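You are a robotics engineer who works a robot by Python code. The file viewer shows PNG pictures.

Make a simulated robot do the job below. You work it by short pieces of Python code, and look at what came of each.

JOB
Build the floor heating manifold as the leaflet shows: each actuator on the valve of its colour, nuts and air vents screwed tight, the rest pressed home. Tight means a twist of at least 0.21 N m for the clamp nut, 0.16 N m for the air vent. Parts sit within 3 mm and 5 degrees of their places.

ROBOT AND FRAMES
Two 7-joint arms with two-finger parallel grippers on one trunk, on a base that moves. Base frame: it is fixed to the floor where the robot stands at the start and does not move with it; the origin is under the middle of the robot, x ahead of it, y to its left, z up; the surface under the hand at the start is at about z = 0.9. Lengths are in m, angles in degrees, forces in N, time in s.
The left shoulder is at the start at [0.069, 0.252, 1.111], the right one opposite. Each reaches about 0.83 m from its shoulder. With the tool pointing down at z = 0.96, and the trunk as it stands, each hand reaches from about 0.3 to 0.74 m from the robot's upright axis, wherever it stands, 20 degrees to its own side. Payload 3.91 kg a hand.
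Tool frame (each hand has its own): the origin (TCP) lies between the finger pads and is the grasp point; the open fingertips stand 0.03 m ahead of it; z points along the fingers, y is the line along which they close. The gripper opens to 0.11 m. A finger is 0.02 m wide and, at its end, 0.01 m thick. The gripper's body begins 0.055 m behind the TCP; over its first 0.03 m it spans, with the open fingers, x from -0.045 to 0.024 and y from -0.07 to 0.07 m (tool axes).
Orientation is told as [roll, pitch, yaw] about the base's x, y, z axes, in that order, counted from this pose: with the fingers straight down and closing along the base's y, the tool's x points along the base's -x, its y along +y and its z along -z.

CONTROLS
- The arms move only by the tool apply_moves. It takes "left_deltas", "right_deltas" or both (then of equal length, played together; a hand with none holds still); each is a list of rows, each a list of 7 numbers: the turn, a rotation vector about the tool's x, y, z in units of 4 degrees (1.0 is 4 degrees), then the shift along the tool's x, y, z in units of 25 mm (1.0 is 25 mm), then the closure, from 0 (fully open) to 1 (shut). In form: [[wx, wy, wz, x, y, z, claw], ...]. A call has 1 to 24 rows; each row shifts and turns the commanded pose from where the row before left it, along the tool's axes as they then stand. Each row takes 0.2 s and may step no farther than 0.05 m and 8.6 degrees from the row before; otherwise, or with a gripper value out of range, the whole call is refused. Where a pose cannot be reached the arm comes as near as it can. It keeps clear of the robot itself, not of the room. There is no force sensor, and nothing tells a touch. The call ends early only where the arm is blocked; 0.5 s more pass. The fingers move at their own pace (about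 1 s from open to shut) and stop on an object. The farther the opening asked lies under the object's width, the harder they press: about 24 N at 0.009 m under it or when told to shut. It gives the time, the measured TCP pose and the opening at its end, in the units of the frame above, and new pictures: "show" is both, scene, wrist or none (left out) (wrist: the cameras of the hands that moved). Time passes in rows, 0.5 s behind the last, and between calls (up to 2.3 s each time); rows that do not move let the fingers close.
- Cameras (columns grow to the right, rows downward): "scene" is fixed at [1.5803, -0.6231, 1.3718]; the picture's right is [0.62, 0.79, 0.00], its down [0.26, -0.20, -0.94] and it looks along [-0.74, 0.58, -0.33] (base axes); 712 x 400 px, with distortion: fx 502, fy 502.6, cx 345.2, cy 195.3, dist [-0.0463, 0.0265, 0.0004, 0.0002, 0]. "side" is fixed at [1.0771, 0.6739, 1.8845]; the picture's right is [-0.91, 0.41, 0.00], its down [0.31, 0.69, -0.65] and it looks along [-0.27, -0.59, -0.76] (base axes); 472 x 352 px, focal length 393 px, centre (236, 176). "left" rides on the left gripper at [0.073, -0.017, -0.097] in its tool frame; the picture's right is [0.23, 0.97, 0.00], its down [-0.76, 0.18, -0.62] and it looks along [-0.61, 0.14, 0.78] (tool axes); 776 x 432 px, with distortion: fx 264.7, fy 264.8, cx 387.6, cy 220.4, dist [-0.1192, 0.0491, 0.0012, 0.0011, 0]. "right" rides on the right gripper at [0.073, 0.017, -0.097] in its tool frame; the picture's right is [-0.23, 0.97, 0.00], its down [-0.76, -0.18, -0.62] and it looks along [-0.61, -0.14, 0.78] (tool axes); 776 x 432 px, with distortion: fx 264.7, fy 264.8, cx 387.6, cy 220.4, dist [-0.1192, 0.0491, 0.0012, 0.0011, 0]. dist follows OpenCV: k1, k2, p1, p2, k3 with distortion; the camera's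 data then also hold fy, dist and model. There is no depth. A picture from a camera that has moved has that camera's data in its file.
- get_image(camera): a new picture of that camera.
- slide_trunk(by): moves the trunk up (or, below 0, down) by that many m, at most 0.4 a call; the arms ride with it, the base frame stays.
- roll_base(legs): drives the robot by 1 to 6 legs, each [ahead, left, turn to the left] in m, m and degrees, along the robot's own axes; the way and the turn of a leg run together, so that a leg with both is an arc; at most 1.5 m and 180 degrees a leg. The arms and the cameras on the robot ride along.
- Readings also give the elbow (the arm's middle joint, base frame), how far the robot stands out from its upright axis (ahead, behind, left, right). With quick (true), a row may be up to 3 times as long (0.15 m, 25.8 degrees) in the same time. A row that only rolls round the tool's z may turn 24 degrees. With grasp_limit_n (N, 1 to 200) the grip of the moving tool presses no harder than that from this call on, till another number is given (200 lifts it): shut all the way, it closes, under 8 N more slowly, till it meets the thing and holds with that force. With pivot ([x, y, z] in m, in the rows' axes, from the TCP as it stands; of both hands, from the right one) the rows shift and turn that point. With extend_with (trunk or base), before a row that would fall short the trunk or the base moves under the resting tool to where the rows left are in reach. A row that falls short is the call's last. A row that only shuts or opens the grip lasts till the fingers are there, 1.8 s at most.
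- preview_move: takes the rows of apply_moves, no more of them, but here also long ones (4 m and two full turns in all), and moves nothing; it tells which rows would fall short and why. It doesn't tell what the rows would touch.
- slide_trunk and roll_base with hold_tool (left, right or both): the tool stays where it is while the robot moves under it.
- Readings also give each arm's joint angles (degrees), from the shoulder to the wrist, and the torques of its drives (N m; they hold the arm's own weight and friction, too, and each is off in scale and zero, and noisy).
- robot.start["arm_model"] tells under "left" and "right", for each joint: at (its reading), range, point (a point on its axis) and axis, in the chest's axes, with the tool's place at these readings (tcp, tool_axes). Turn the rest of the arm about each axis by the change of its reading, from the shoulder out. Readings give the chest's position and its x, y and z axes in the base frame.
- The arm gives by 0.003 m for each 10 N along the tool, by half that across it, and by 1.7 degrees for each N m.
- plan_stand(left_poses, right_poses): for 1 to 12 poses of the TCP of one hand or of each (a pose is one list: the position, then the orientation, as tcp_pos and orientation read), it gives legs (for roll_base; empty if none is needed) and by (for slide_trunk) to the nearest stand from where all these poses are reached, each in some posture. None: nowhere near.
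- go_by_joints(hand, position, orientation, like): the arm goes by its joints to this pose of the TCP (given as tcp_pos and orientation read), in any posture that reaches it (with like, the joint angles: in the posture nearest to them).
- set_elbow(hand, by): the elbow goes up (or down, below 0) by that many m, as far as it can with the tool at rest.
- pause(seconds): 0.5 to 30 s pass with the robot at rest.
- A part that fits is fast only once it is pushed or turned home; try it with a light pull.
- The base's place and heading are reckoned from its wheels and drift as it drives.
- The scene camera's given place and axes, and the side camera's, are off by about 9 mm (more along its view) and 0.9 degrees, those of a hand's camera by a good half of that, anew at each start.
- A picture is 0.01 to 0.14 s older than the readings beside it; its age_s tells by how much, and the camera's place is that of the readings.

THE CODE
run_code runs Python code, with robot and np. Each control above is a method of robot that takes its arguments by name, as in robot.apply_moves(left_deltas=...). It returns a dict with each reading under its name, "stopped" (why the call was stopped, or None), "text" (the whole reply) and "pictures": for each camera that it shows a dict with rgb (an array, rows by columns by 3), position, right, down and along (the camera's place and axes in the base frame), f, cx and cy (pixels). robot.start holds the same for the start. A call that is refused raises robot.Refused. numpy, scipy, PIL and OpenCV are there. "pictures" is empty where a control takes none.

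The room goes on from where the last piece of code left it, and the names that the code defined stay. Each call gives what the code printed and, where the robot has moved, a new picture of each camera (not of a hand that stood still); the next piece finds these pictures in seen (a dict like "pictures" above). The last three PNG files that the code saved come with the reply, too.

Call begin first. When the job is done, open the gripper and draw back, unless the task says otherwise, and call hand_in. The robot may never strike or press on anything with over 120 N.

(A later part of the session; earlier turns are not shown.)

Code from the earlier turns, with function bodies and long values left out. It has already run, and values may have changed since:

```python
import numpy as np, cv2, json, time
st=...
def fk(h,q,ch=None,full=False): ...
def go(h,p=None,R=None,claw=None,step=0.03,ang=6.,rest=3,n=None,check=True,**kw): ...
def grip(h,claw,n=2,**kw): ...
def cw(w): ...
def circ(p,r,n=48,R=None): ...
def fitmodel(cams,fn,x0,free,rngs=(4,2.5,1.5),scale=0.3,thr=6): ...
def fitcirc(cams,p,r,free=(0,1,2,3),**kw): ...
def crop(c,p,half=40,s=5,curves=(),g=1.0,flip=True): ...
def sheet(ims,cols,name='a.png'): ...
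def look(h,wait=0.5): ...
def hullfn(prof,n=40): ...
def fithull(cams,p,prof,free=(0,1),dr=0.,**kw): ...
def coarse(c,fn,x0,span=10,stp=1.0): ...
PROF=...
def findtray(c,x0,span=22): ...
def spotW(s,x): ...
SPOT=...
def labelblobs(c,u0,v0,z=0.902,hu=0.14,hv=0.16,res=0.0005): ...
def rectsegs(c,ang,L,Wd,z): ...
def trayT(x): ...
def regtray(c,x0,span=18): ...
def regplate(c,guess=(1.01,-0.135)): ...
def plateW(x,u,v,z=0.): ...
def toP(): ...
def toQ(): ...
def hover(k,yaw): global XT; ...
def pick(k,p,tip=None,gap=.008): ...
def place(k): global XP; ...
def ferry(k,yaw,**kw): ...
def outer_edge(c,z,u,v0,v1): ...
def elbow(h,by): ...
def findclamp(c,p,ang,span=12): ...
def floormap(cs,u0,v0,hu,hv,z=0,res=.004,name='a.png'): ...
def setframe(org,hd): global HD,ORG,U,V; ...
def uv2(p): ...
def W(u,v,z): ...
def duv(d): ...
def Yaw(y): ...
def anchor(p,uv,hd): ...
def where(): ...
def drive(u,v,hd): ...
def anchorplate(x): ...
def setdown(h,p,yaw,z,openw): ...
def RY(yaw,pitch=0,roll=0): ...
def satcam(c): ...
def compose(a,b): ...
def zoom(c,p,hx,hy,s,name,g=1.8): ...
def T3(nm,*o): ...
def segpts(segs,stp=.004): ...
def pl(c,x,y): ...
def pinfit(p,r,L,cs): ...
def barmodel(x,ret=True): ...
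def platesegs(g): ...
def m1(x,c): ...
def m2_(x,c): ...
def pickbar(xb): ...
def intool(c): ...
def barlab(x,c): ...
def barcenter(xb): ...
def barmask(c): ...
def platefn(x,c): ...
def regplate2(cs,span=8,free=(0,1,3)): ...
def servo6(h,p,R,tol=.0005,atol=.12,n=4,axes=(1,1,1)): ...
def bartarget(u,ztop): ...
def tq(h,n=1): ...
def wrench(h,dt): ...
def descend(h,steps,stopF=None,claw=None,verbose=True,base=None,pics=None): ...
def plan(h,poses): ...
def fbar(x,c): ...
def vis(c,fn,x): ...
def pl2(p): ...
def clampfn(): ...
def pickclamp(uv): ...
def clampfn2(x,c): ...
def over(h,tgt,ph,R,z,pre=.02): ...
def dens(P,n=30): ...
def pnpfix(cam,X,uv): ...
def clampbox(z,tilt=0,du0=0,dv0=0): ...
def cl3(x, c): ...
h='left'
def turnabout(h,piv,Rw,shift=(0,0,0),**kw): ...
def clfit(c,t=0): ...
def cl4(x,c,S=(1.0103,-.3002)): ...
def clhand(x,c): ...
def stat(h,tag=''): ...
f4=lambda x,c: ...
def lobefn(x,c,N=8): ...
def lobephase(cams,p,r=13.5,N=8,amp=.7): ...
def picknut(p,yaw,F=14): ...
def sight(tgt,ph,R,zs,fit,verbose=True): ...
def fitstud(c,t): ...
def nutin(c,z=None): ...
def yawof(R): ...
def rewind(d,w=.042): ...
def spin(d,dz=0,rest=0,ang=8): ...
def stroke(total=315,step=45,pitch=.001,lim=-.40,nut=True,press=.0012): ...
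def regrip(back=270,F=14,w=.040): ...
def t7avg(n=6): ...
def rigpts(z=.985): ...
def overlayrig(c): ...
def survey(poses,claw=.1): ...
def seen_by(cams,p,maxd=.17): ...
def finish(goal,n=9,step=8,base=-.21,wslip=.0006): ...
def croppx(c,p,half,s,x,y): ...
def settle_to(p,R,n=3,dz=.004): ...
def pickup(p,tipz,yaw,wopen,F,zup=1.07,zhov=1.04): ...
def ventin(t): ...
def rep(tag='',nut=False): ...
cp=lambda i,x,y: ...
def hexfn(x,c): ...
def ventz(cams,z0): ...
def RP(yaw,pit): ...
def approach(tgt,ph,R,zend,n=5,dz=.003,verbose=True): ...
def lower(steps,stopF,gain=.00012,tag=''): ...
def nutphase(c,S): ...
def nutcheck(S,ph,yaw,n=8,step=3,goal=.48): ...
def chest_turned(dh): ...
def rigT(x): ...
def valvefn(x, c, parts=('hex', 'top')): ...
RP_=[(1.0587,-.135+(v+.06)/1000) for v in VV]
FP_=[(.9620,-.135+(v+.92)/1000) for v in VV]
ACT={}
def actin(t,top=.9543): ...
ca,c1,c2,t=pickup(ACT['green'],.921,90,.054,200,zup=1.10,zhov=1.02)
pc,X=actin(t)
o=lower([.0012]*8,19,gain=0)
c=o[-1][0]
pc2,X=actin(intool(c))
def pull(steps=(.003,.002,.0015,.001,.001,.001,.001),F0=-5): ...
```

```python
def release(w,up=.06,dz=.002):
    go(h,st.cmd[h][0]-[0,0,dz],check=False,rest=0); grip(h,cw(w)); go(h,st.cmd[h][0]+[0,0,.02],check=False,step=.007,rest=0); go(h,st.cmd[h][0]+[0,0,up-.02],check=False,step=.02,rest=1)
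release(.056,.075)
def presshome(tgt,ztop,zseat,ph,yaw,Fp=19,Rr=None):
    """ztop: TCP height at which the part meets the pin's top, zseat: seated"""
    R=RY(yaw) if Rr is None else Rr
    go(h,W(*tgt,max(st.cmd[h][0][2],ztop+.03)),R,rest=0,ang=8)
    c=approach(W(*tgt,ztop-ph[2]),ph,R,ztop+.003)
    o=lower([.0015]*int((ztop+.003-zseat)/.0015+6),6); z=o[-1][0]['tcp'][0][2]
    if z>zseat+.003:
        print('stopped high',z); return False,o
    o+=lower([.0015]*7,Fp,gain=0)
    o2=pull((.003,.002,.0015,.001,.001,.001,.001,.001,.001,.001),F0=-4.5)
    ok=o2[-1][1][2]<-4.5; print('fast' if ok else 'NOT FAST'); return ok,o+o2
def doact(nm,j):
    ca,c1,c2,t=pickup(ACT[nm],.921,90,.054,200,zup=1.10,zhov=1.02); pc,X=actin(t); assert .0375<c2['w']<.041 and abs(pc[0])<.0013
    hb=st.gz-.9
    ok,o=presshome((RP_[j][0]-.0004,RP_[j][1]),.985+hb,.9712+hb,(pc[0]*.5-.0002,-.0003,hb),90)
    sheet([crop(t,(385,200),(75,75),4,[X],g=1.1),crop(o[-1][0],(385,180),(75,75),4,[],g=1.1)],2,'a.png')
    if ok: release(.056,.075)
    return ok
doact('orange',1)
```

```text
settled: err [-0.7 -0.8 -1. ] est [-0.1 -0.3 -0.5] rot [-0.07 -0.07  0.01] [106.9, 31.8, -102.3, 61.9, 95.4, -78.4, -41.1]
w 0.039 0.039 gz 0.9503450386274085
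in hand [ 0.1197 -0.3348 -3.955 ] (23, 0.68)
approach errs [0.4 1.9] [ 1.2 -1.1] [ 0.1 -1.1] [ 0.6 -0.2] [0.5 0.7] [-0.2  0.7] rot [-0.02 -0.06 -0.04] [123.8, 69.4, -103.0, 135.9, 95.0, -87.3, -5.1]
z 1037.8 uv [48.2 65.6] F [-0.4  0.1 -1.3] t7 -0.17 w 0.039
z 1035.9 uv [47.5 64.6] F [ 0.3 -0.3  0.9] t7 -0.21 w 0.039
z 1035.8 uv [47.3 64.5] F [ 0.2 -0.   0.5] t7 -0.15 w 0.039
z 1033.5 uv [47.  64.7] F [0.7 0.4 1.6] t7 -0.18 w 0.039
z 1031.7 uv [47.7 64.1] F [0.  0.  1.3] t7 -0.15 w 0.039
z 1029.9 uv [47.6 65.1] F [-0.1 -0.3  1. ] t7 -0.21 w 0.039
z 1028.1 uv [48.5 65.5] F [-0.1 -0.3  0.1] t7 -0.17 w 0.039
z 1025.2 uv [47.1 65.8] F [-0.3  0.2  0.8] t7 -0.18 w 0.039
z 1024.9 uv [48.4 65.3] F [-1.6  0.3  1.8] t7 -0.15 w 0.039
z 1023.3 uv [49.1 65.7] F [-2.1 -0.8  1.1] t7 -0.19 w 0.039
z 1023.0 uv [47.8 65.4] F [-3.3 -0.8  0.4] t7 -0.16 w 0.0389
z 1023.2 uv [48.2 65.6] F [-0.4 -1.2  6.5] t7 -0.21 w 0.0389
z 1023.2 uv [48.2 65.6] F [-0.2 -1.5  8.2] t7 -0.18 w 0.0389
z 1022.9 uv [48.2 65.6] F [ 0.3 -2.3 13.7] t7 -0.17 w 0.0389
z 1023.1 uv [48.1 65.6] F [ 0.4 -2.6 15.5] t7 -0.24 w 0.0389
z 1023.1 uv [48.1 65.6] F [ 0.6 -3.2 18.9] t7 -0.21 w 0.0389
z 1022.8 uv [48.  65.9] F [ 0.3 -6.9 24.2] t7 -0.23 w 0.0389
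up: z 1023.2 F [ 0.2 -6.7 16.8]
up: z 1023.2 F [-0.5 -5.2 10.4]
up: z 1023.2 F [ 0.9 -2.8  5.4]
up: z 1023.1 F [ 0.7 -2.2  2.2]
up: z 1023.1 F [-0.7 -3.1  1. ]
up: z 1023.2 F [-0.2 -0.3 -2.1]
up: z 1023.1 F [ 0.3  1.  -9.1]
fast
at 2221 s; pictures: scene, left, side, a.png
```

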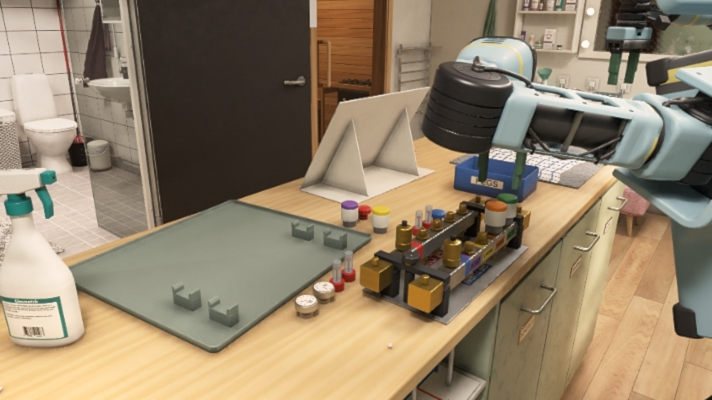

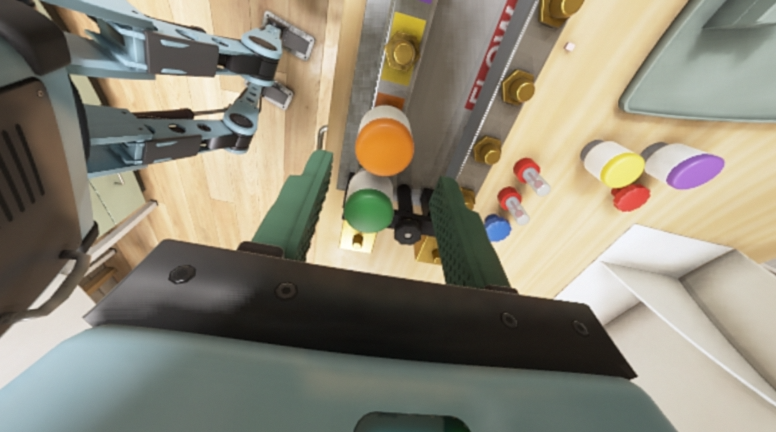

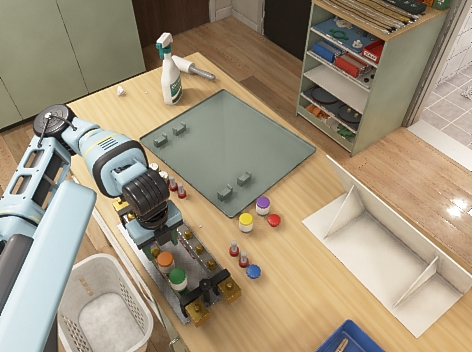

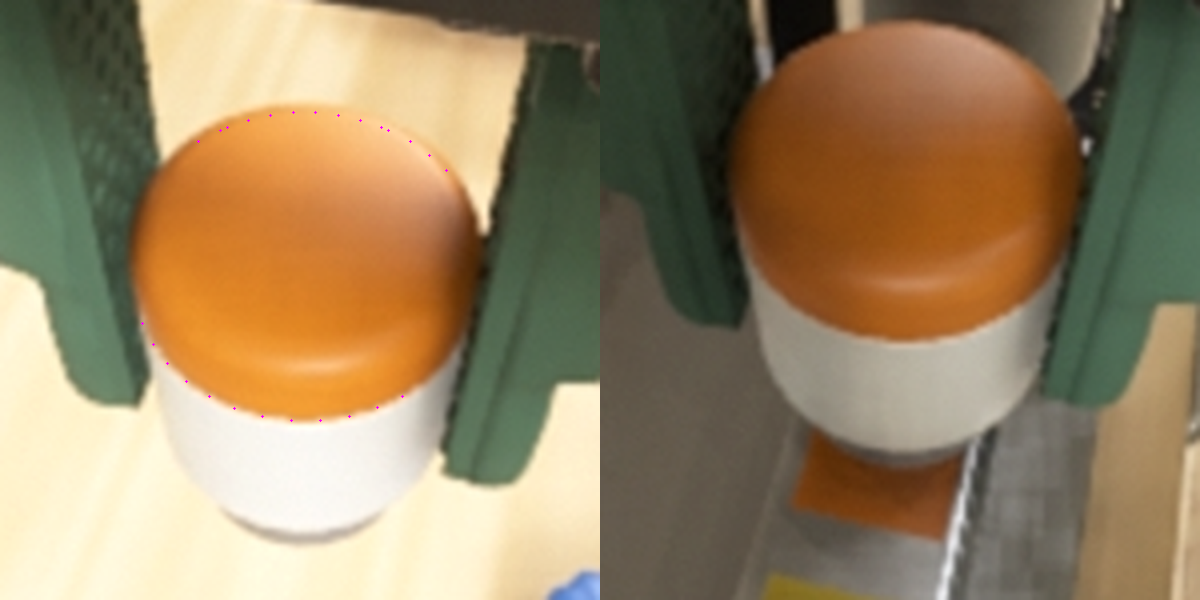

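```python
doact('yellow',2)
```

```text
settled: err [-0.7  0.6 -0.1] est [-0.4  0.  -0.4] rot [0.13 0.02 0.04] [107.4, 46.5, -101.9, 70.1, 94.0, -78.2, -47.5]
w 0.0394 0.0394 gz 0.9504881651894309
in hand [-0.3284  0.5689 -3.8118] (22, 0.75)
approach errs [1.2 2.2] [-0.1 -0.6] [-0.3  0.2] [ 0.  -0.5] [-0.2 -0.4] [-0.6 -0.3] rot [ 0.09  0.02 -0.04] [123.4, 81.4, -102.6, 137.2, 93.6, -90.1, -15.2]
z 1037.0 uv [48.6  9.5] F [0.2 0.2 1.1] t7 -0.19 w 0.0394
z 1035.7 uv [49.3  8.9] F [ 0.1 -0.3  0.8] t7 -0.18 w 0.0394
z 1035.5 uv [48.5  8.7] F [-0.3  0.7  0.1] t7 -0.19 w 0.0394
z 1034.1 uv [47.9 10.6] F [-0.5  1.5  2.1] t7 -0.17 w 0.0394
z 1031.7 uv [47.9 10.4] F [-0.4  0.6  0.1] t7 -0.15 w 0.0394
z 1030.5 uv [48.1 10. ] F [-0.3 -0.1 -0.3] t7 -0.18 w 0.0394
z 1028.9 uv [47.5 10.2] F [1.5 1.5 0.4] t7 -0.15 w 0.0394
z 1027.8 uv [47.5 10.1] F [2.  2.4 1.3] t7 -0.18 w 0.0394
z 1026.1 uv [48.  10.2] F [ 0.1 -0.1  0.2] t7 -0.20 w 0.0394
z 1024.2 uv [48.8  9.8] F [-0.7  1.3  1.2] t7 -0.22 w 0.0394
z 1022.2 uv [47.3  9.9] F [-0.6  1.2  2.9] t7 -0.20 w 0.0394
z 1022.2 uv [47.3 10. ] F [-2.1 -0.7  4. ] t7 -0.15 w 0.0394
z 1022.2 uv [47.2 10. ] F [ 0.3 -0.6  9.3] t7 -0.21 w 0.0394
z 1022.2 uv [47.3 10. ] F [-1.4  1.1 11.7] t7 -0.18 w 0.0394
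z 1022.1 uv [47.4  9.9] F [ 1.5  0.4 13.1] t7 -0.24 w 0.0394
z 1022.1 uv [47.4  9.8] F [ 0.5 -2.5 19.3] t7 -0.15 w 0.0394
up: z 1021.9 F [ 0.1 -1.  10.1]
up: z 1022.0 F [1.1 1.7 1.3]
up: z 1022.0 F [ 1.3  2.7 -0.5]
up: z 1021.9 F [-1.4  1.5 -0. ]
up: z 1022.0 F [-0.8  0.7 -3.4]
up: z 1022.0 F [-0.3  0.9 -6.3]
fast
at 2271 s; pictures: scene, left, side, a.png
```

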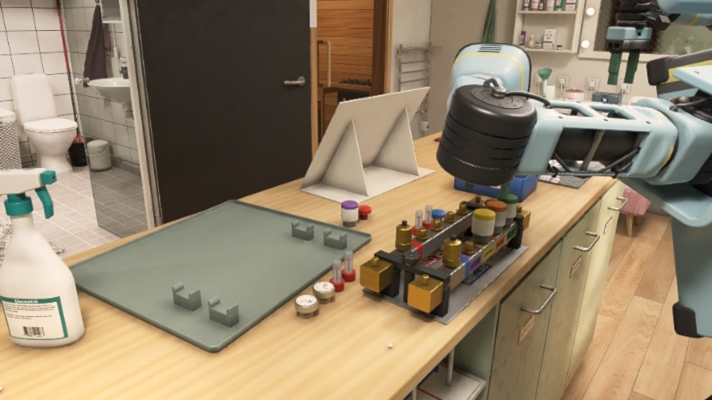

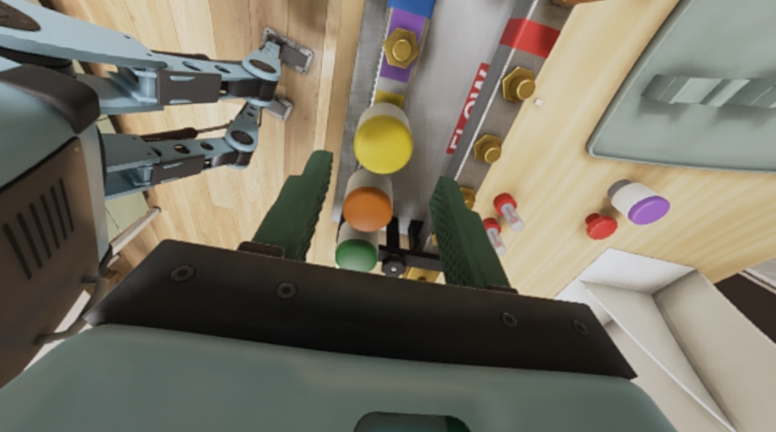

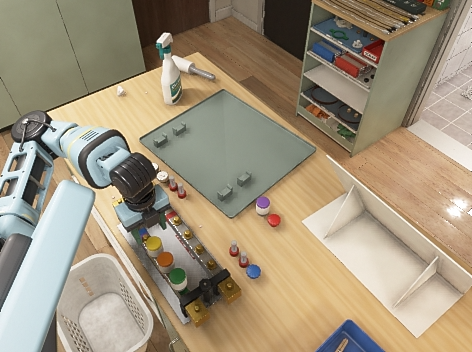

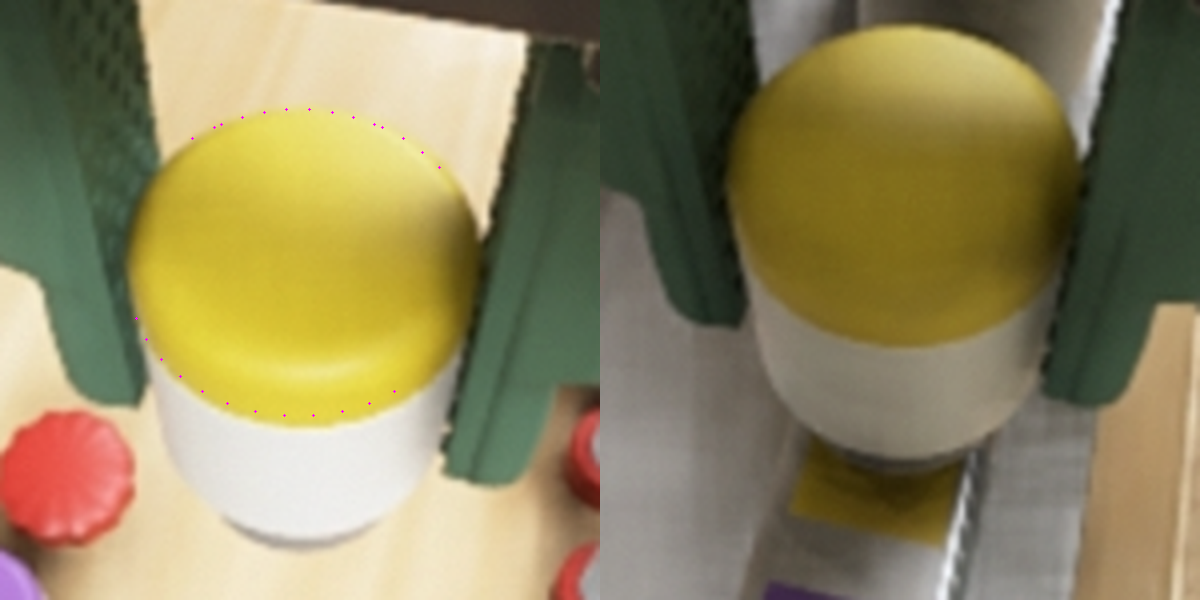

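```python
go(h,W(.82,-.1,1.10),RY(90),rest=0); go(h,W(.74,-.095,1.06),RY(90),rest=0)
def doact(nm,j,zup=1.10):
    ca,c1,c2,t=pickup(ACT[nm],.921,90,.054,200,zup=zup,zhov=1.02); pc,X=actin(t); assert .0375<c2['w']<.041 and abs(pc[0])<.0013
    hb=st.gz-.9; go(h,W(.82,-.12,1.10),rest=0)
    ok,o=presshome((RP_[j][0]-.0006,RP_[j][1]+.0002),.985+hb,.9712+hb,(pc[0]*.5-.0001,-.0003,hb),90)
    sheet([crop(t,(385,200),(75,75),4,[X],g=1.1),crop(o[-1][0],(385,180),(75,75),4,[],g=1.1)],2,'a.png')
    if ok: release(.056,.075)
    return ok
doact('purple',3,zup=1.04)
```

```text
settled: err [-0.6  0.6 -0. ] est [0.2 0.  0.2] rot [-0.    0.28 -0.03] [104.3, 30.6, -99.7, 31.6, 98.1, -80.9, -70.2]
w 0.0393 0.0393 gz 0.9511659796443005
in hand [ 0.5725 -0.0497 -3.134 ] (21, 0.57)
approach errs [0.9 2.1] [0.3 0.5] [-0.5 -0.2] [-0.6 -0.1] [ 0.5 -0.8] [-0.3 -0.4] rot [ 0.29 -0.12 -0.03] [121.0, 92.3, -98.2, 136.4, 93.3, -93.4, -26.5]
z 1036.3 uv [ 48.2 -45. ] F [-0.2 -0.2 -0.7] t7 -0.17 w 0.0392
z 1035.4 uv [ 48.4 -45.2] F [-0.  -0.2 -0.2] t7 -0.20 w 0.0392
z 1034.4 uv [ 47.8 -45.4] F [ 0.1 -1.8  0.8] t7 -0.16 w 0.0392
z 1032.5 uv [ 47.6 -45.3] F [-0.2 -0.5  0.1] t7 -0.20 w 0.0392
z 1030.4 uv [ 48.8 -45.3] F [ 0.1 -0.2 -0.5] t7 -0.16 w 0.0392
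z 1029.6 uv [ 47.5 -45.5] F [-0.2  0.  -0.3] t7 -0.21 w 0.0392
z 1028.4 uv [ 48.1 -46.2] F [ 0.  -0.1 -0.6] t7 -0.22 w 0.0392
z 1027.7 uv [ 48.1 -45.7] F [-1.8 -0.6  0.1] t7 -0.17 w 0.0392
z 1024.9 uv [ 48.6 -46.2] F [-0.8 -0.3  0.2] t7 -0.22 w 0.0392
z 1023.3 uv [ 48.4 -45.9] F [-0.7  0.   0.5] t7 -0.15 w 0.0392
z 1023.5 uv [ 48.2 -45.9] F [-0.2 -0.6  3.7] t7 -0.17 w 0.0392
z 1023.4 uv [ 48.2 -46. ] F [-0.1 -0.9  5.1] t7 -0.15 w 0.0392
z 1023.4 uv [ 48.3 -45.9] F [ 0.5 -1.7 11.6] t7 -0.19 w 0.0392
z 1023.6 uv [ 48.1 -46.1] F [-1.5 -3.5 12.7] t7 -0.12 w 0.0392
z 1023.5 uv [ 48.3 -46.1] F [-0.6 -4.2 18.5] t7 -0.15 w 0.0392
z 1023.6 uv [ 48.2 -46. ] F [-0.5 -4.5 21.2] t7 -0.20 w 0.0392
up: z 1023.5 F [ 2.  -3.8 12.4]
up: z 1023.6 F [ 1.4 -3.3  8.8]
up: z 1023.6 F [ 0.3 -1.2  4.6]
up: z 1023.5 F [-2.  -1.8  3.1]
up: z 1023.5 F [ 1.2 -2.6  1.6]
up: z 1023.4 F [ 0.6 -2.2 -3.2]
up: z 1023.5 F [ 0.2 -0.1 -5.9]
fast
at 2321 s; pictures: scene, left, side, a.png
```

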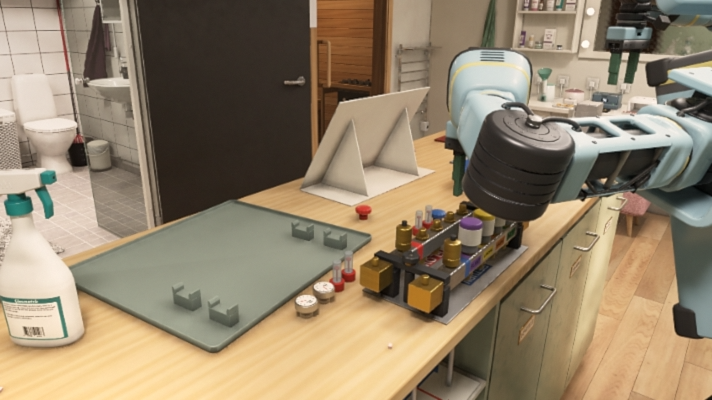

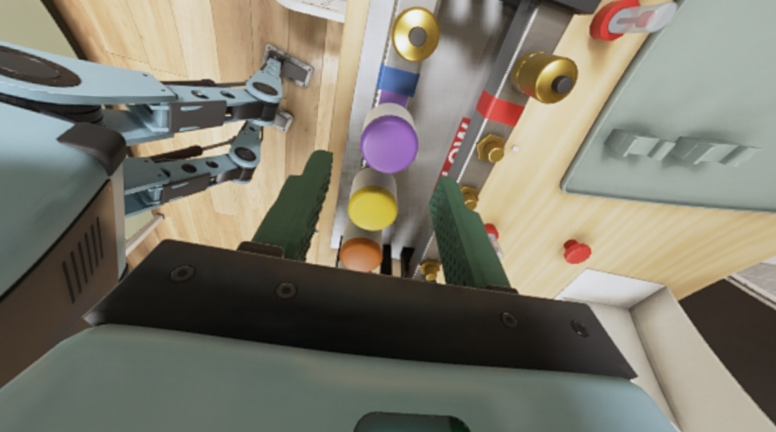

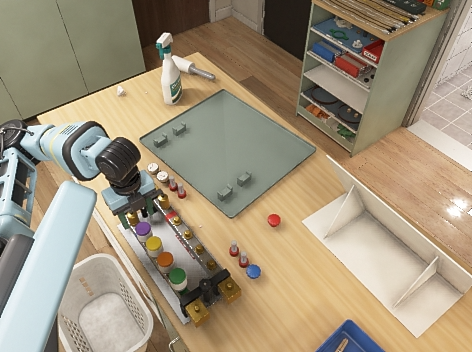

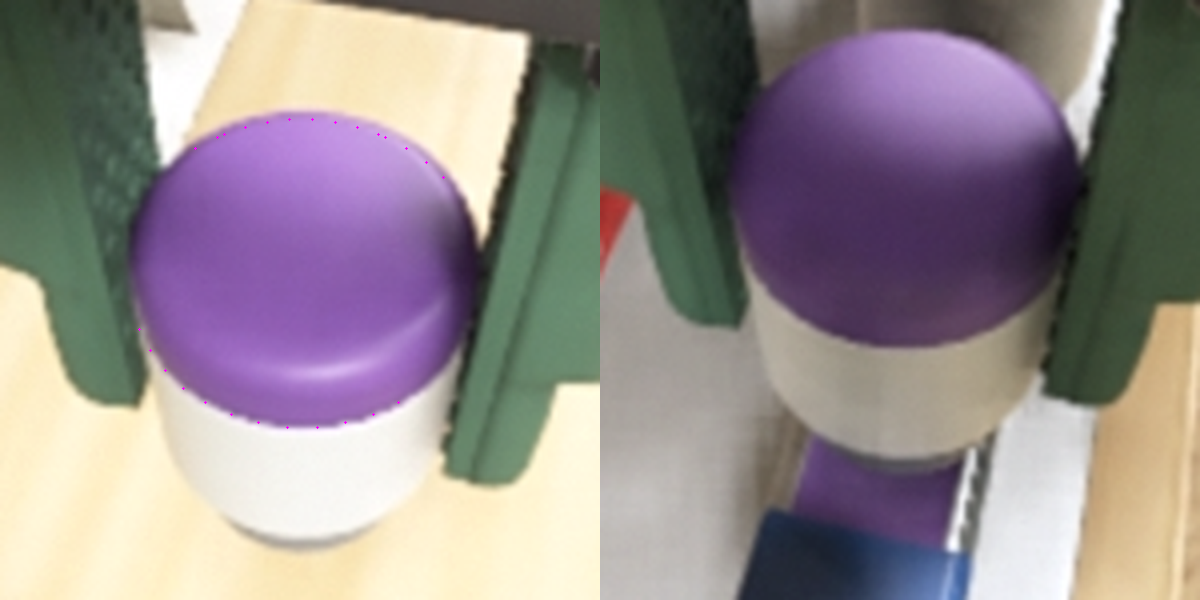

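```python
go(h,W(1.02,-.15,1.11),RY(90),claw=cw(.1),rest=0)
sa=survey([(1.03,-.09,1.11,90),(1.03,-.07,1.11,170),(1.03,-.13,1.11,180),(1.03,-.11,1.11,235)])
for j in range(4):
    p0=W(*RP_[j],1.0258); cams=seen_by(sa,p0,.16); p,dr,q,cv=fithull(cams,p0,PROF['act'],free=(0,1,2),rngs=(3,2,1.5)); print(j,len(cams),np.round(duv(p-p0)*1000,1),q)
go(h,W(.9,-.05,1.10),RY(180),rest=0,ang=8)
pv=survey([(.85,0,1.04,180),(.87,.02,1.04,250),(.86,-.02,1.05,120),(.86,-.02,1.04,85),(.76,-.03,1.04,100),(.74,-.04,1.04,180),(.76,-.03,1.04,240)])
go(h,W(.85,-.2,1.08),RY(180),rest=0,ang=8)
pv+=survey([(.86,-.33,1.04,180),(.87,-.41,1.04,180),(.87,-.34,1.04,260),(.87,-.40,1.04,265),(.87,-.38,1.05,130),(.87,-.36,1.04,90)])
sheet([crop(c,(388,130),(200,125),1.3,[]) for c in pv],3,'a.png')
```

```text
0 3 [-0.1  0.6  1. ] (131, 0.36)
1 4 [0.1 0.5 0.9] (172, 0.3)
2 4 [0.2 0.2 0.8] (175, 0.26)
3 3 [0.9 0.8 2.6] (123, 0.31)
at 2367 s; pictures: scene, left, side, a.png
```

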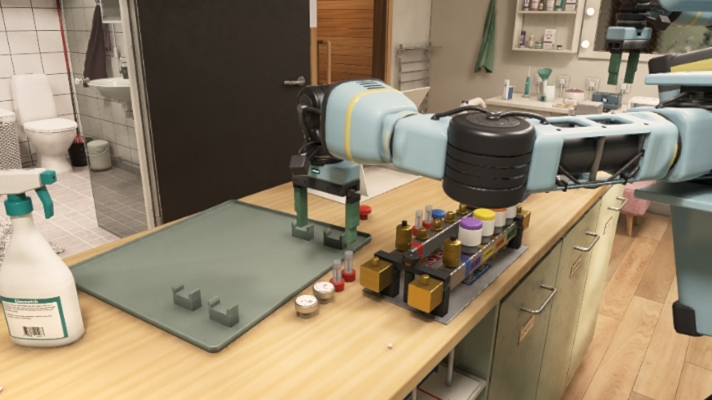

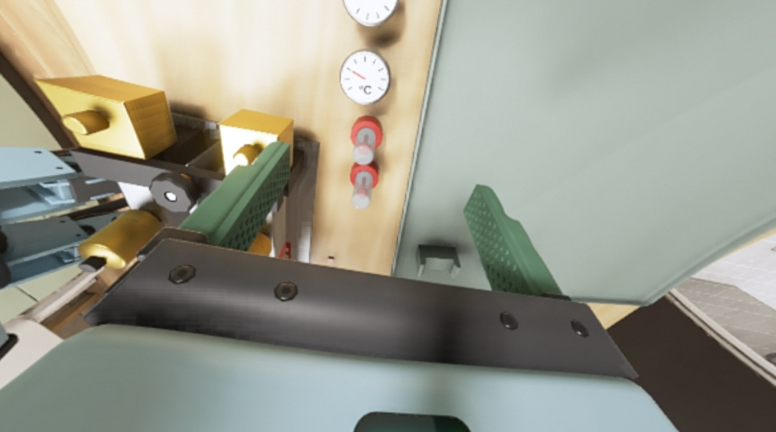

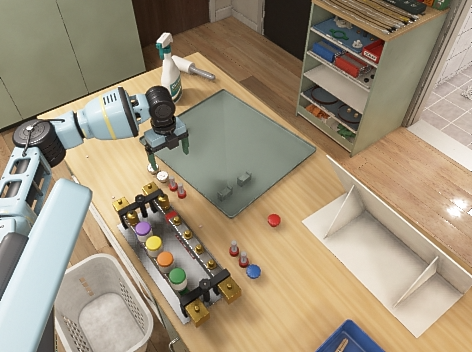

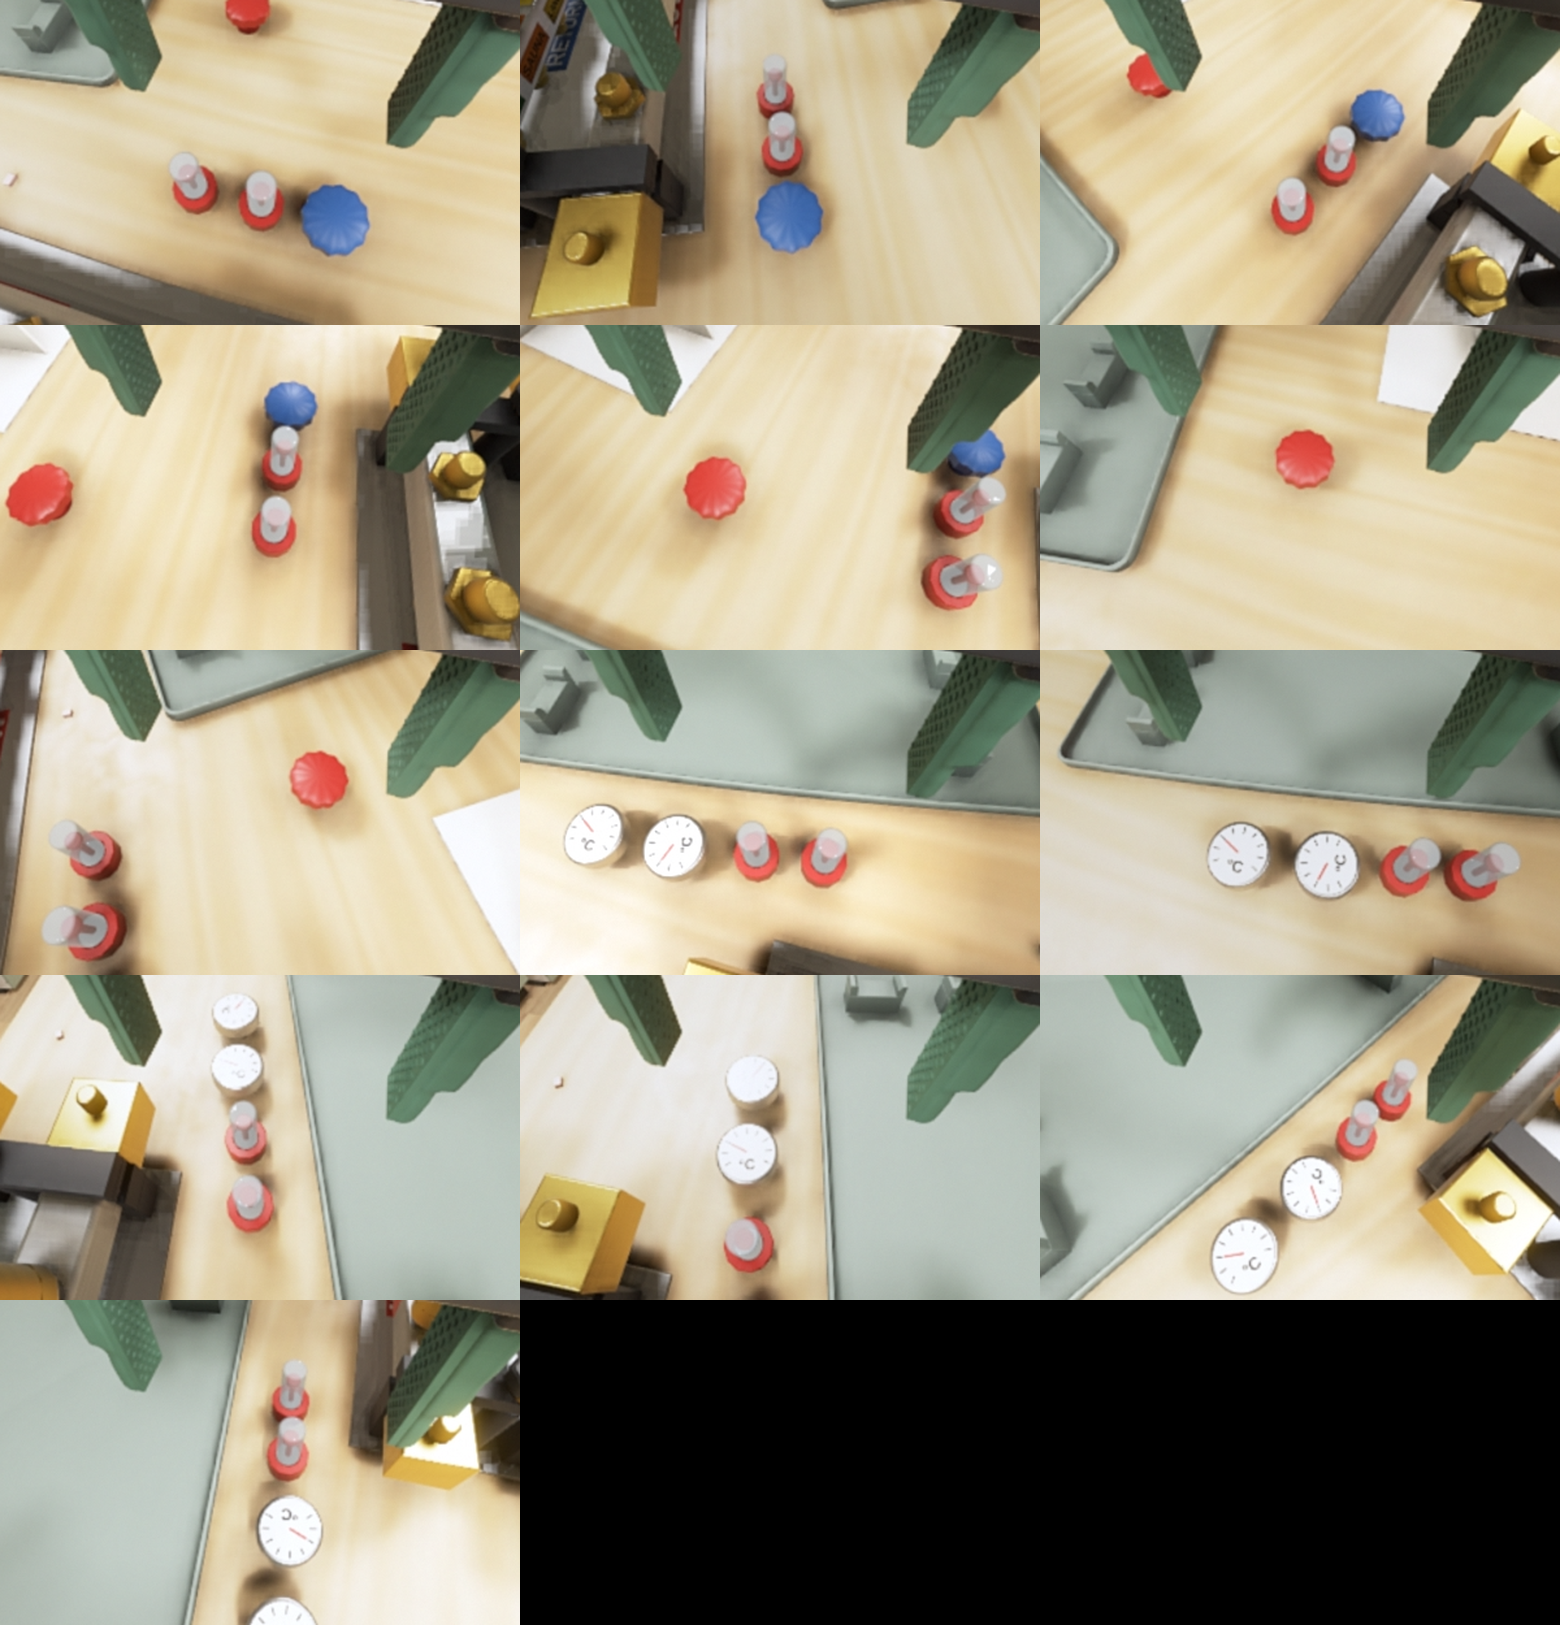

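```python
PP={};ims=[]
PROF['fm']=[(0,13.4),(-13,13.4)]
for nm,typ,z in(('fm1','fm',.913),('fm2','fm',.913),('fm3','fm',.913),('fm4','fm',.913),('blue','wheel',.929),('red','wheel',.929),('th1','th',.925),('th2','th',.925)):
    p0=W(*SPOT[nm],z); cams=seen_by(pv,p0,.11)
    d,s=coarse(cams[0],hullfn(PROF[typ]),np.r_[p0*1000,0],6)
    p,dr,q,cv=fithull(cams,p0+d,PROF[typ],free=(0,1,2,3),rngs=(3,2,1.5)); print(nm,len(cams),duv(p-W(0,0,0)),round(dr,2),q); PP[nm]=p
    ims+=[crop(c,p,32,3,[X]) for c,X in (list(zip(cams,cv))*5)[:4]]
sheet(ims,8,'a.png')
```

```text
fm1 4 [ 0.8722 -0.0368  0.915 ] 0.24 (181, 0.27)
fm2 5 [0.8721 0.0066 0.913 ] 0.14 (232, 0.54)
fm3 2 [ 0.8785 -0.2994  0.9138] 0.39 (91, 0.31)
fm4 6 [ 0.8841 -0.3408  0.913 ] 0.49 (279, 0.3)
blue 2 [0.872  0.0506 0.9259] 0.65 (92, 0.45)
red 3 [ 0.7195 -0.0413  0.9282] 0.65 (138, 0.38)
th1 5 [ 0.8942 -0.3888  0.9254] 0.22 (199, 0.4)
th2 2 [ 0.9011 -0.4399  0.927 ] -0.05 (80, 0.17)
at 2367 s; pictures: a.png
```

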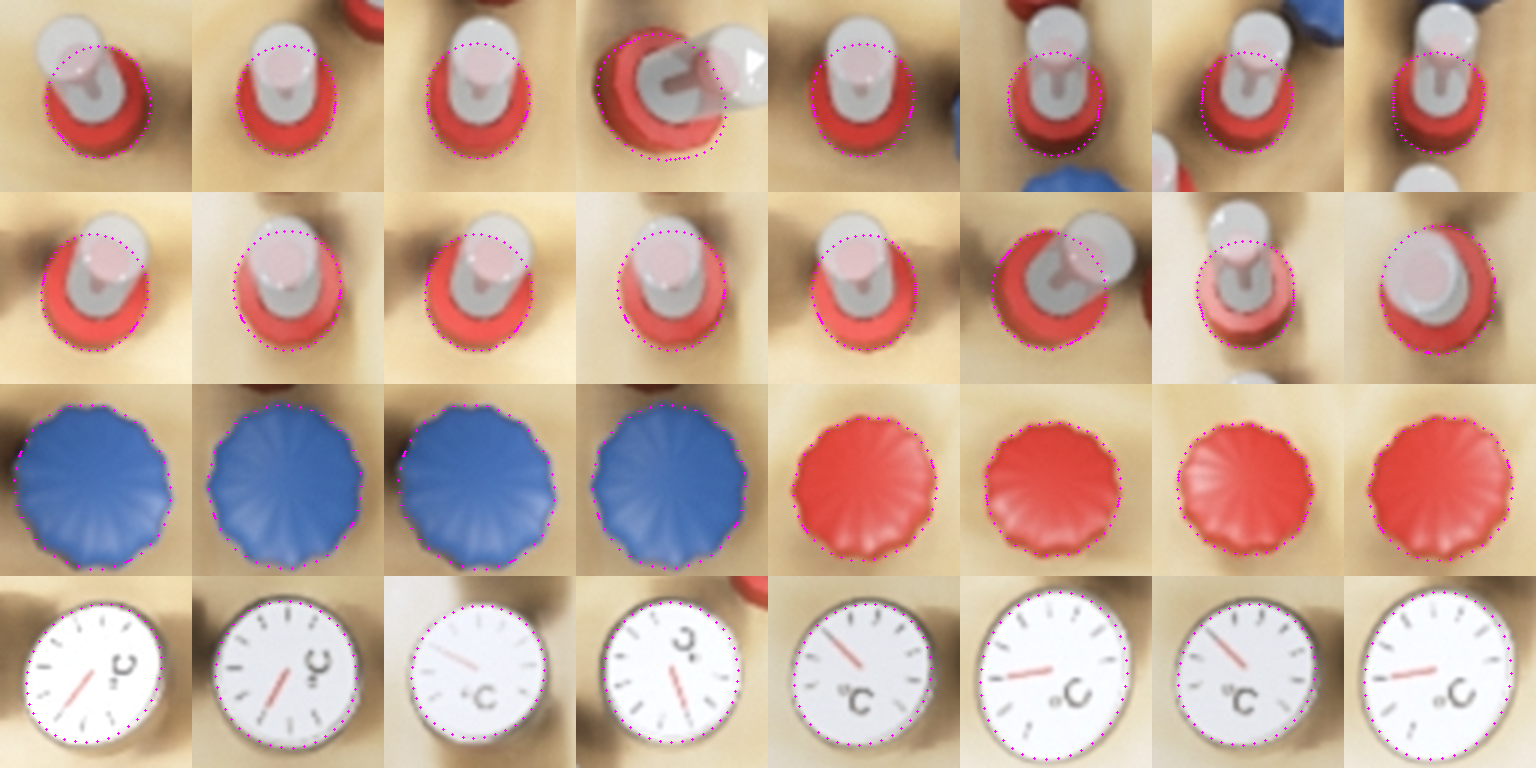

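```python
for nm,typ,z,dr in(('fm1','fm',.9135,.3),('fm2','fm',.9135,.3),('fm3','fm',.9135,.3),('fm4','fm',.9135,.3),('blue','wheel',.928,.6),('red','wheel',.928,.6),('th1','th',.9257,.15),('th2','th',.9257,.15)):
    p0=PP[nm].copy(); p0[2]=z; cams=seen_by(pv,p0,.13)
    p,_,q,cv=fithull(cams,p0,PROF[typ],free=(0,1),dr=dr,rngs=(2,1.5)); print(nm,len(cams),duv(p-W(0,0,0)),q); PP[nm]=p
def fmin(t):
    t['mask']=np.full((432,776),255,np.uint8)
    hf=hullfn([(0,13.7),(13.5,13.7)]); x0=np.r_[0,-.4,(st.gz-.9135)*1000,0]; X,T=hf(x0,t); keep=(np.abs(X[:,1])<.012)&((X[:,0]>0)|(np.abs(X[:,1])>.008))
    f=lambda x,c:tuple(a[keep] for a in hf(x,c))
    x,q=fitmodel([t],f,x0,(0,1),rngs=(3,2,1.5)); pt,r,q2=fitcirc([t],[0,-.0004,st.gz-.950],.0068,free=(0,1),rngs=(4,2.5,1.5)); print('in hand',x[:3],q,'top',pt*1000,q2); return x[:3]/1000,[f(x,t)[0],circ(pt,.0068)]
go(h,W(.86,-.2,1.08),RY(90),rest=0)
ca,c1,c2,t=pickup(PP['fm1'],.9035,90,.040,200,zup=1.09,zhov=1.02); pc,X=fmin(t)
sheet([crop(k,(385,200),(60,70),5,X,g=1.1) for k in (intool(c1),t)],2,'a.png')
```

```text
fm1 5 [ 0.872  -0.0366  0.9135] (234, 0.48)
fm2 5 [0.872  0.0068 0.9135] (233, 0.56)
fm3 4 [ 0.878  -0.2995  0.9135] (186, 0.4)
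fm4 6 [ 0.8841 -0.3407  0.9135] (282, 0.37)
blue 3 [0.8726 0.0505 0.928 ] (136, 0.49)
red 3 [ 0.7194 -0.0413  0.928 ] (138, 0.41)
th1 6 [ 0.8942 -0.3888  0.9257] (238, 0.37)
th2 3 [ 0.9009 -0.44    0.9257] (120, 0.22)
settled: err [-0.4  0.  -0.2] est [-0.2  0.1 -0.1] rot [-0.03 -0.08 -0.2 ] [92.3, 50.4, -83.2, 90.2, 80.4, -85.2, -31.4]
w 0.0263 0.0263 gz 0.9333466952927489
in hand [-0.0007 -0.5422 19.8467] (25, 0.5) top [ -2.2632   0.5142 -16.6533] (26, 0.33)
at 2382 s; pictures: scene, left, side, a.png
```

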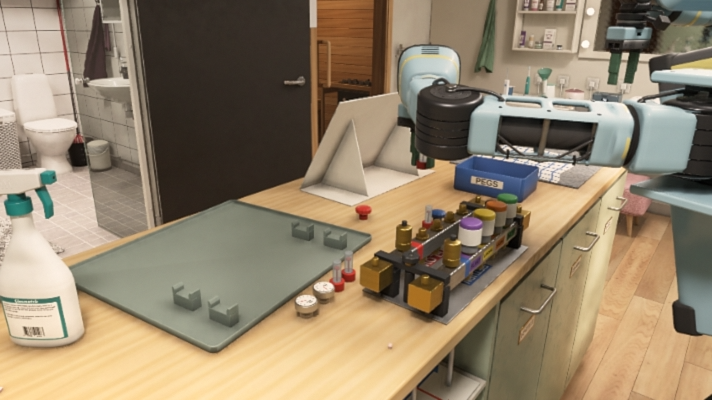

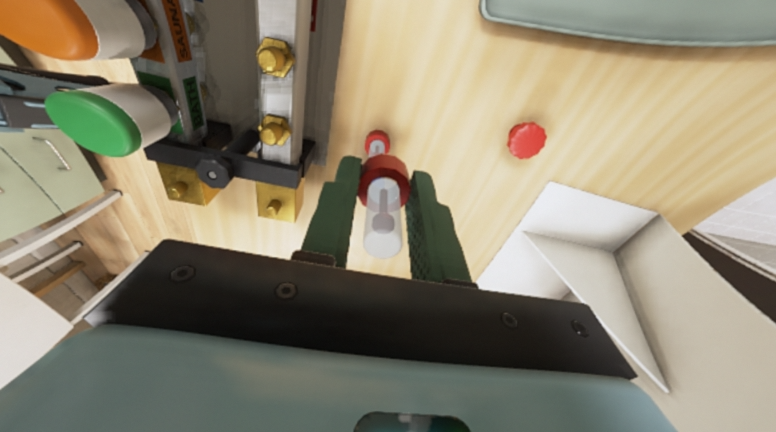

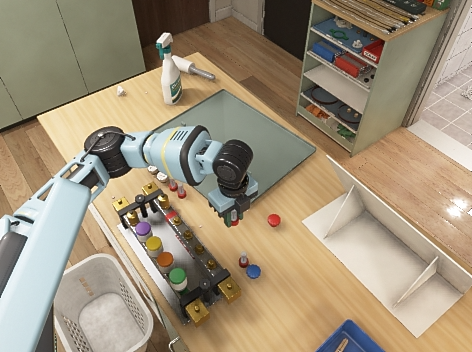

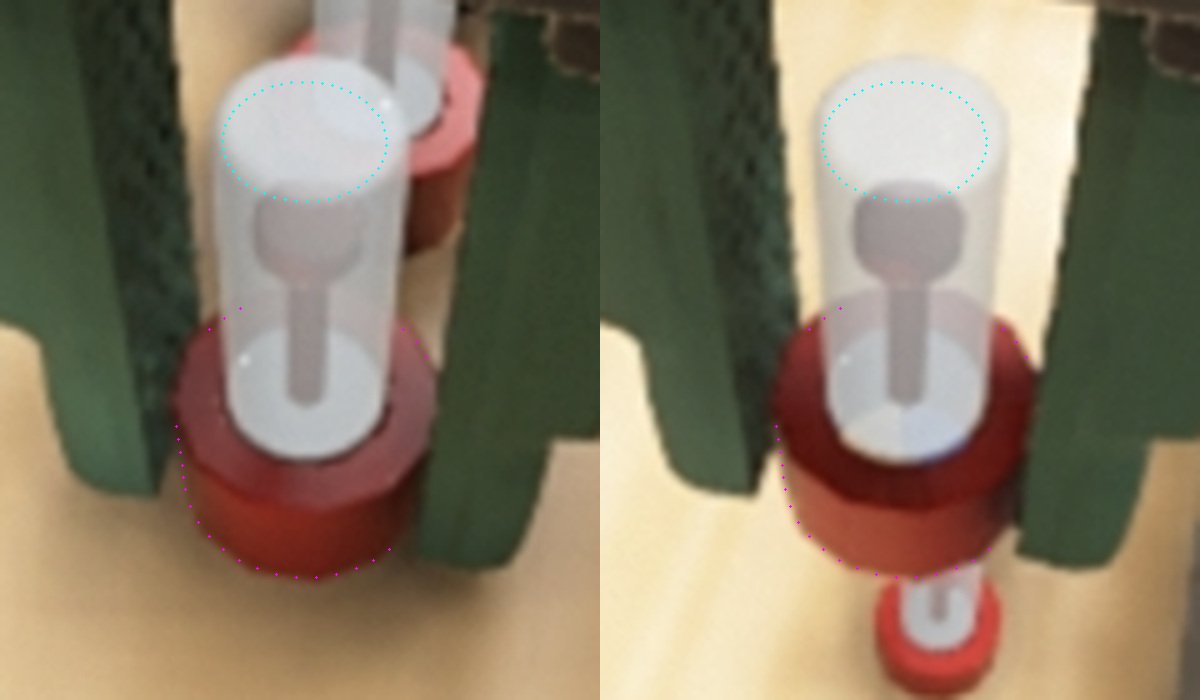

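```python
hb=st.gz-.9
ok,o=presshome((FP_[3][0]-.0004,FP_[3][1]),.985+hb,.9712+hb,(pc[0],-.0003,hb),90)
sheet([crop(o[-1][0],(385,190),(75,75),4,[],g=1.1)],1,'a.png')
if ok: release(.042,.085)
```

```text
approach errs [2.3 2.8] [-1.4 -0.5] [ 0. -0.] [0.1 0.6] [0.2 0.2] [ 0.1 -0.1] rot [ 0.   -0.13 -0.19] [94.6, 80.5, -76.8, 116.0, 88.5, -91.6, -35.7]
z 1018.9 uv [-48.1 -44.3] F [ 0.1 -0.1  0.6] t7 -0.18 w 0.0263
z 1017.3 uv [-48.9 -45.4] F [ 1.5 -0.2  0.9] t7 -0.18 w 0.0263
z 1015.4 uv [-49.  -45.4] F [ 0.5 -0.2  0.8] t7 -0.17 w 0.0263
z 1014.6 uv [-49.1 -44.8] F [ 0.1 -0.  -0.2] t7 -0.18 w 0.0263
z 1012.9 uv [-48.2 -44.6] F [-0.4 -0.5  0.4] t7 -0.16 w 0.0263
z 1012.1 uv [-49.2 -44.9] F [ 1.5 -2.7  1.6] t7 -0.18 w 0.0263
z 1010.4 uv [-49.7 -45.5] F [ 3.8 -0.5  2.2] t7 -0.23 w 0.0263
z 1007.9 uv [-48.2 -45.7] F [ 0.2 -0.1  0. ] t7 -0.19 w 0.0263
z 1007.4 uv [-49.2 -45.3] F [ 0.2 -0.1  0.4] t7 -0.17 w 0.0263
z 1006.4 uv [-48.7 -45.4] F [ 0.3 -0.4  0.9] t7 -0.17 w 0.0263
z 1007.1 uv [-48.3 -45.2] F [-0.1  0.9  3.9] t7 -0.22 w 0.0263
z 1007.3 uv [-48.3 -45.2] F [ 0.6 -1.2  9.5] t7 -0.17 w 0.0263
z 1007.2 uv [-48.2 -45.2] F [ 3.  -0.3 11.7] t7 -0.20 w 0.0263
z 1007.2 uv [-48.1 -45.2] F [ 3.6 -0.9 15.8] t7 -0.22 w 0.0263
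z 1007.2 uv [-48.1 -45.2] F [ 3.9 -1.2 17.6] t7 -0.18 w 0.0263
z 1005.8 uv [-48.3 -45. ] F [ 4.2 -1.6 21.6] t7 -0.22 w 0.0263
up: z 1005.9 F [ 4.  -0.6 15.1]
up: z 1005.8 F [3.  0.2 9.6]
up: z 1005.9 F [2.2 0.6 5.2]
up: z 1006.2 F [ 3.7 -0.9  3.5]
up: z 1006.2 F [ 3.5 -0.7  1.1]
up: z 1006.1 F [ 0.9 -0.  -0.3]
up: z 1006.1 F [-0.1  0.4 -3.4]
up: z 1006.1 F [ 0.5  0.6 -3. ]
up: z 1006.1 F [-1.  -0.8 -7.7]
fast
at 2420 s; pictures: scene, left, side, a.png
```

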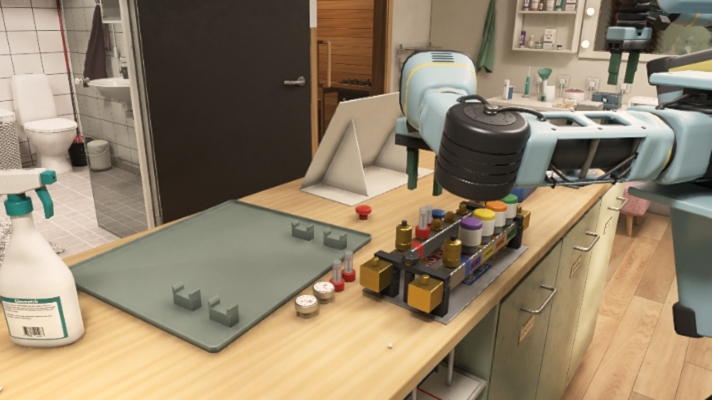

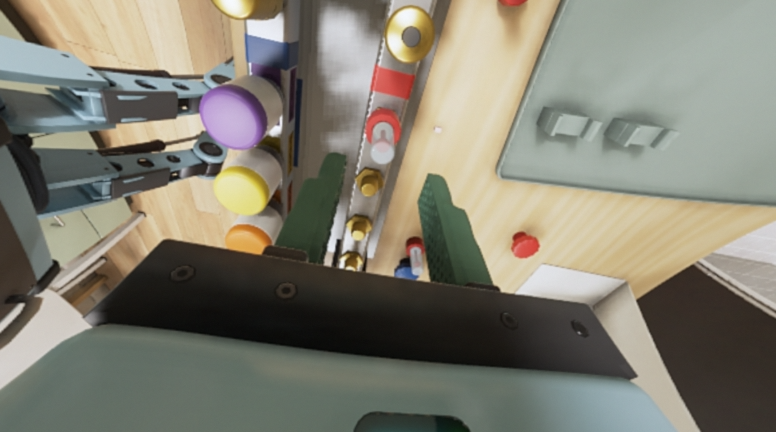

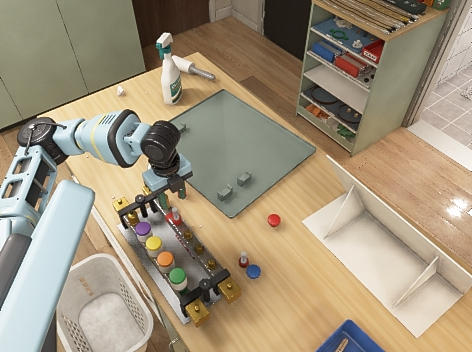

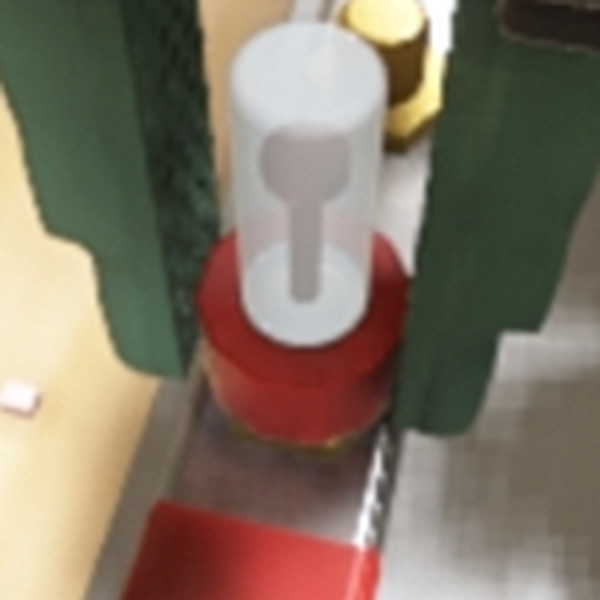

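```python
for i,(c,F) in enumerate(o):
    if i>=9: print(i,round(c['tcp'][0][2]*1000,1),np.round(F[2],1),np.round(fk('left',c['q'],c['chest'])[0][2]*1000,1))
def shift(a,b,box):
    g=lambda c:cv2.cvtColor(c['rgb'],cv2.COLOR_RGB2GRAY)[box[1]:box[3],box[0]:box[2]].astype(np.float32)
    M=np.eye(2,3,dtype=np.float32); cv2.findTransformECC(g(a),g(b),M,cv2.MOTION_TRANSLATION,(3,100,1e-6),None,3); return np.round(M[:,2],2)
for i in(11,12,13,14,15,16,20,len(o)-1): print(i,'part',shift(o[10][0],o[i][0],(366,170,402,255)),'world',shift(o[10][0],o[i][0],(120,60,300,150)))
sheet([crop(o[i][0],(385,180),(45,50),6,[],g=1.2) for i in(11,14,15)],3,'a.png')
```

```text
9 1006.4 0.9 1006.6
10 1007.1 3.9 1006.3
11 1007.3 9.5 1007.0
12 1007.2 11.7 1006.6
13 1007.2 15.8 1006.2
14 1007.2 17.6 1006.2
15 1005.8 21.6 1006.0
16 1005.9 15.1 1006.9
17 1005.8 9.6 1006.8
18 1005.9 5.2 1007.2
19 1006.2 3.5 1006.5
20 1006.2 1.1 1006.4
21 1006.1 -0.3 1005.8
22 1006.1 -3.4 1005.7
23 1006.1 -3.0 1005.8
24 1006.1 -7.7 1005.4
11 part [ 0. -0.] world [-0.09  0.02]
12 part [-0.03 -0.01] world [-0.02 -0.05]
13 part [-0.03 -0.  ] world [-0.18 -0.26]
14 part [0.01 0.01] world [-0.39 -0.34]
15 part [0.08 0.19] world [-0.98 -0.42]
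16 part [0.05 0.22] world [-0.79 -0.38]
20 part [0.02 0.26] world [-0.51 -0.38]
24 part [0.05 0.24] world [-0.48 -0.37]
at 2420 s; pictures: a.png
```

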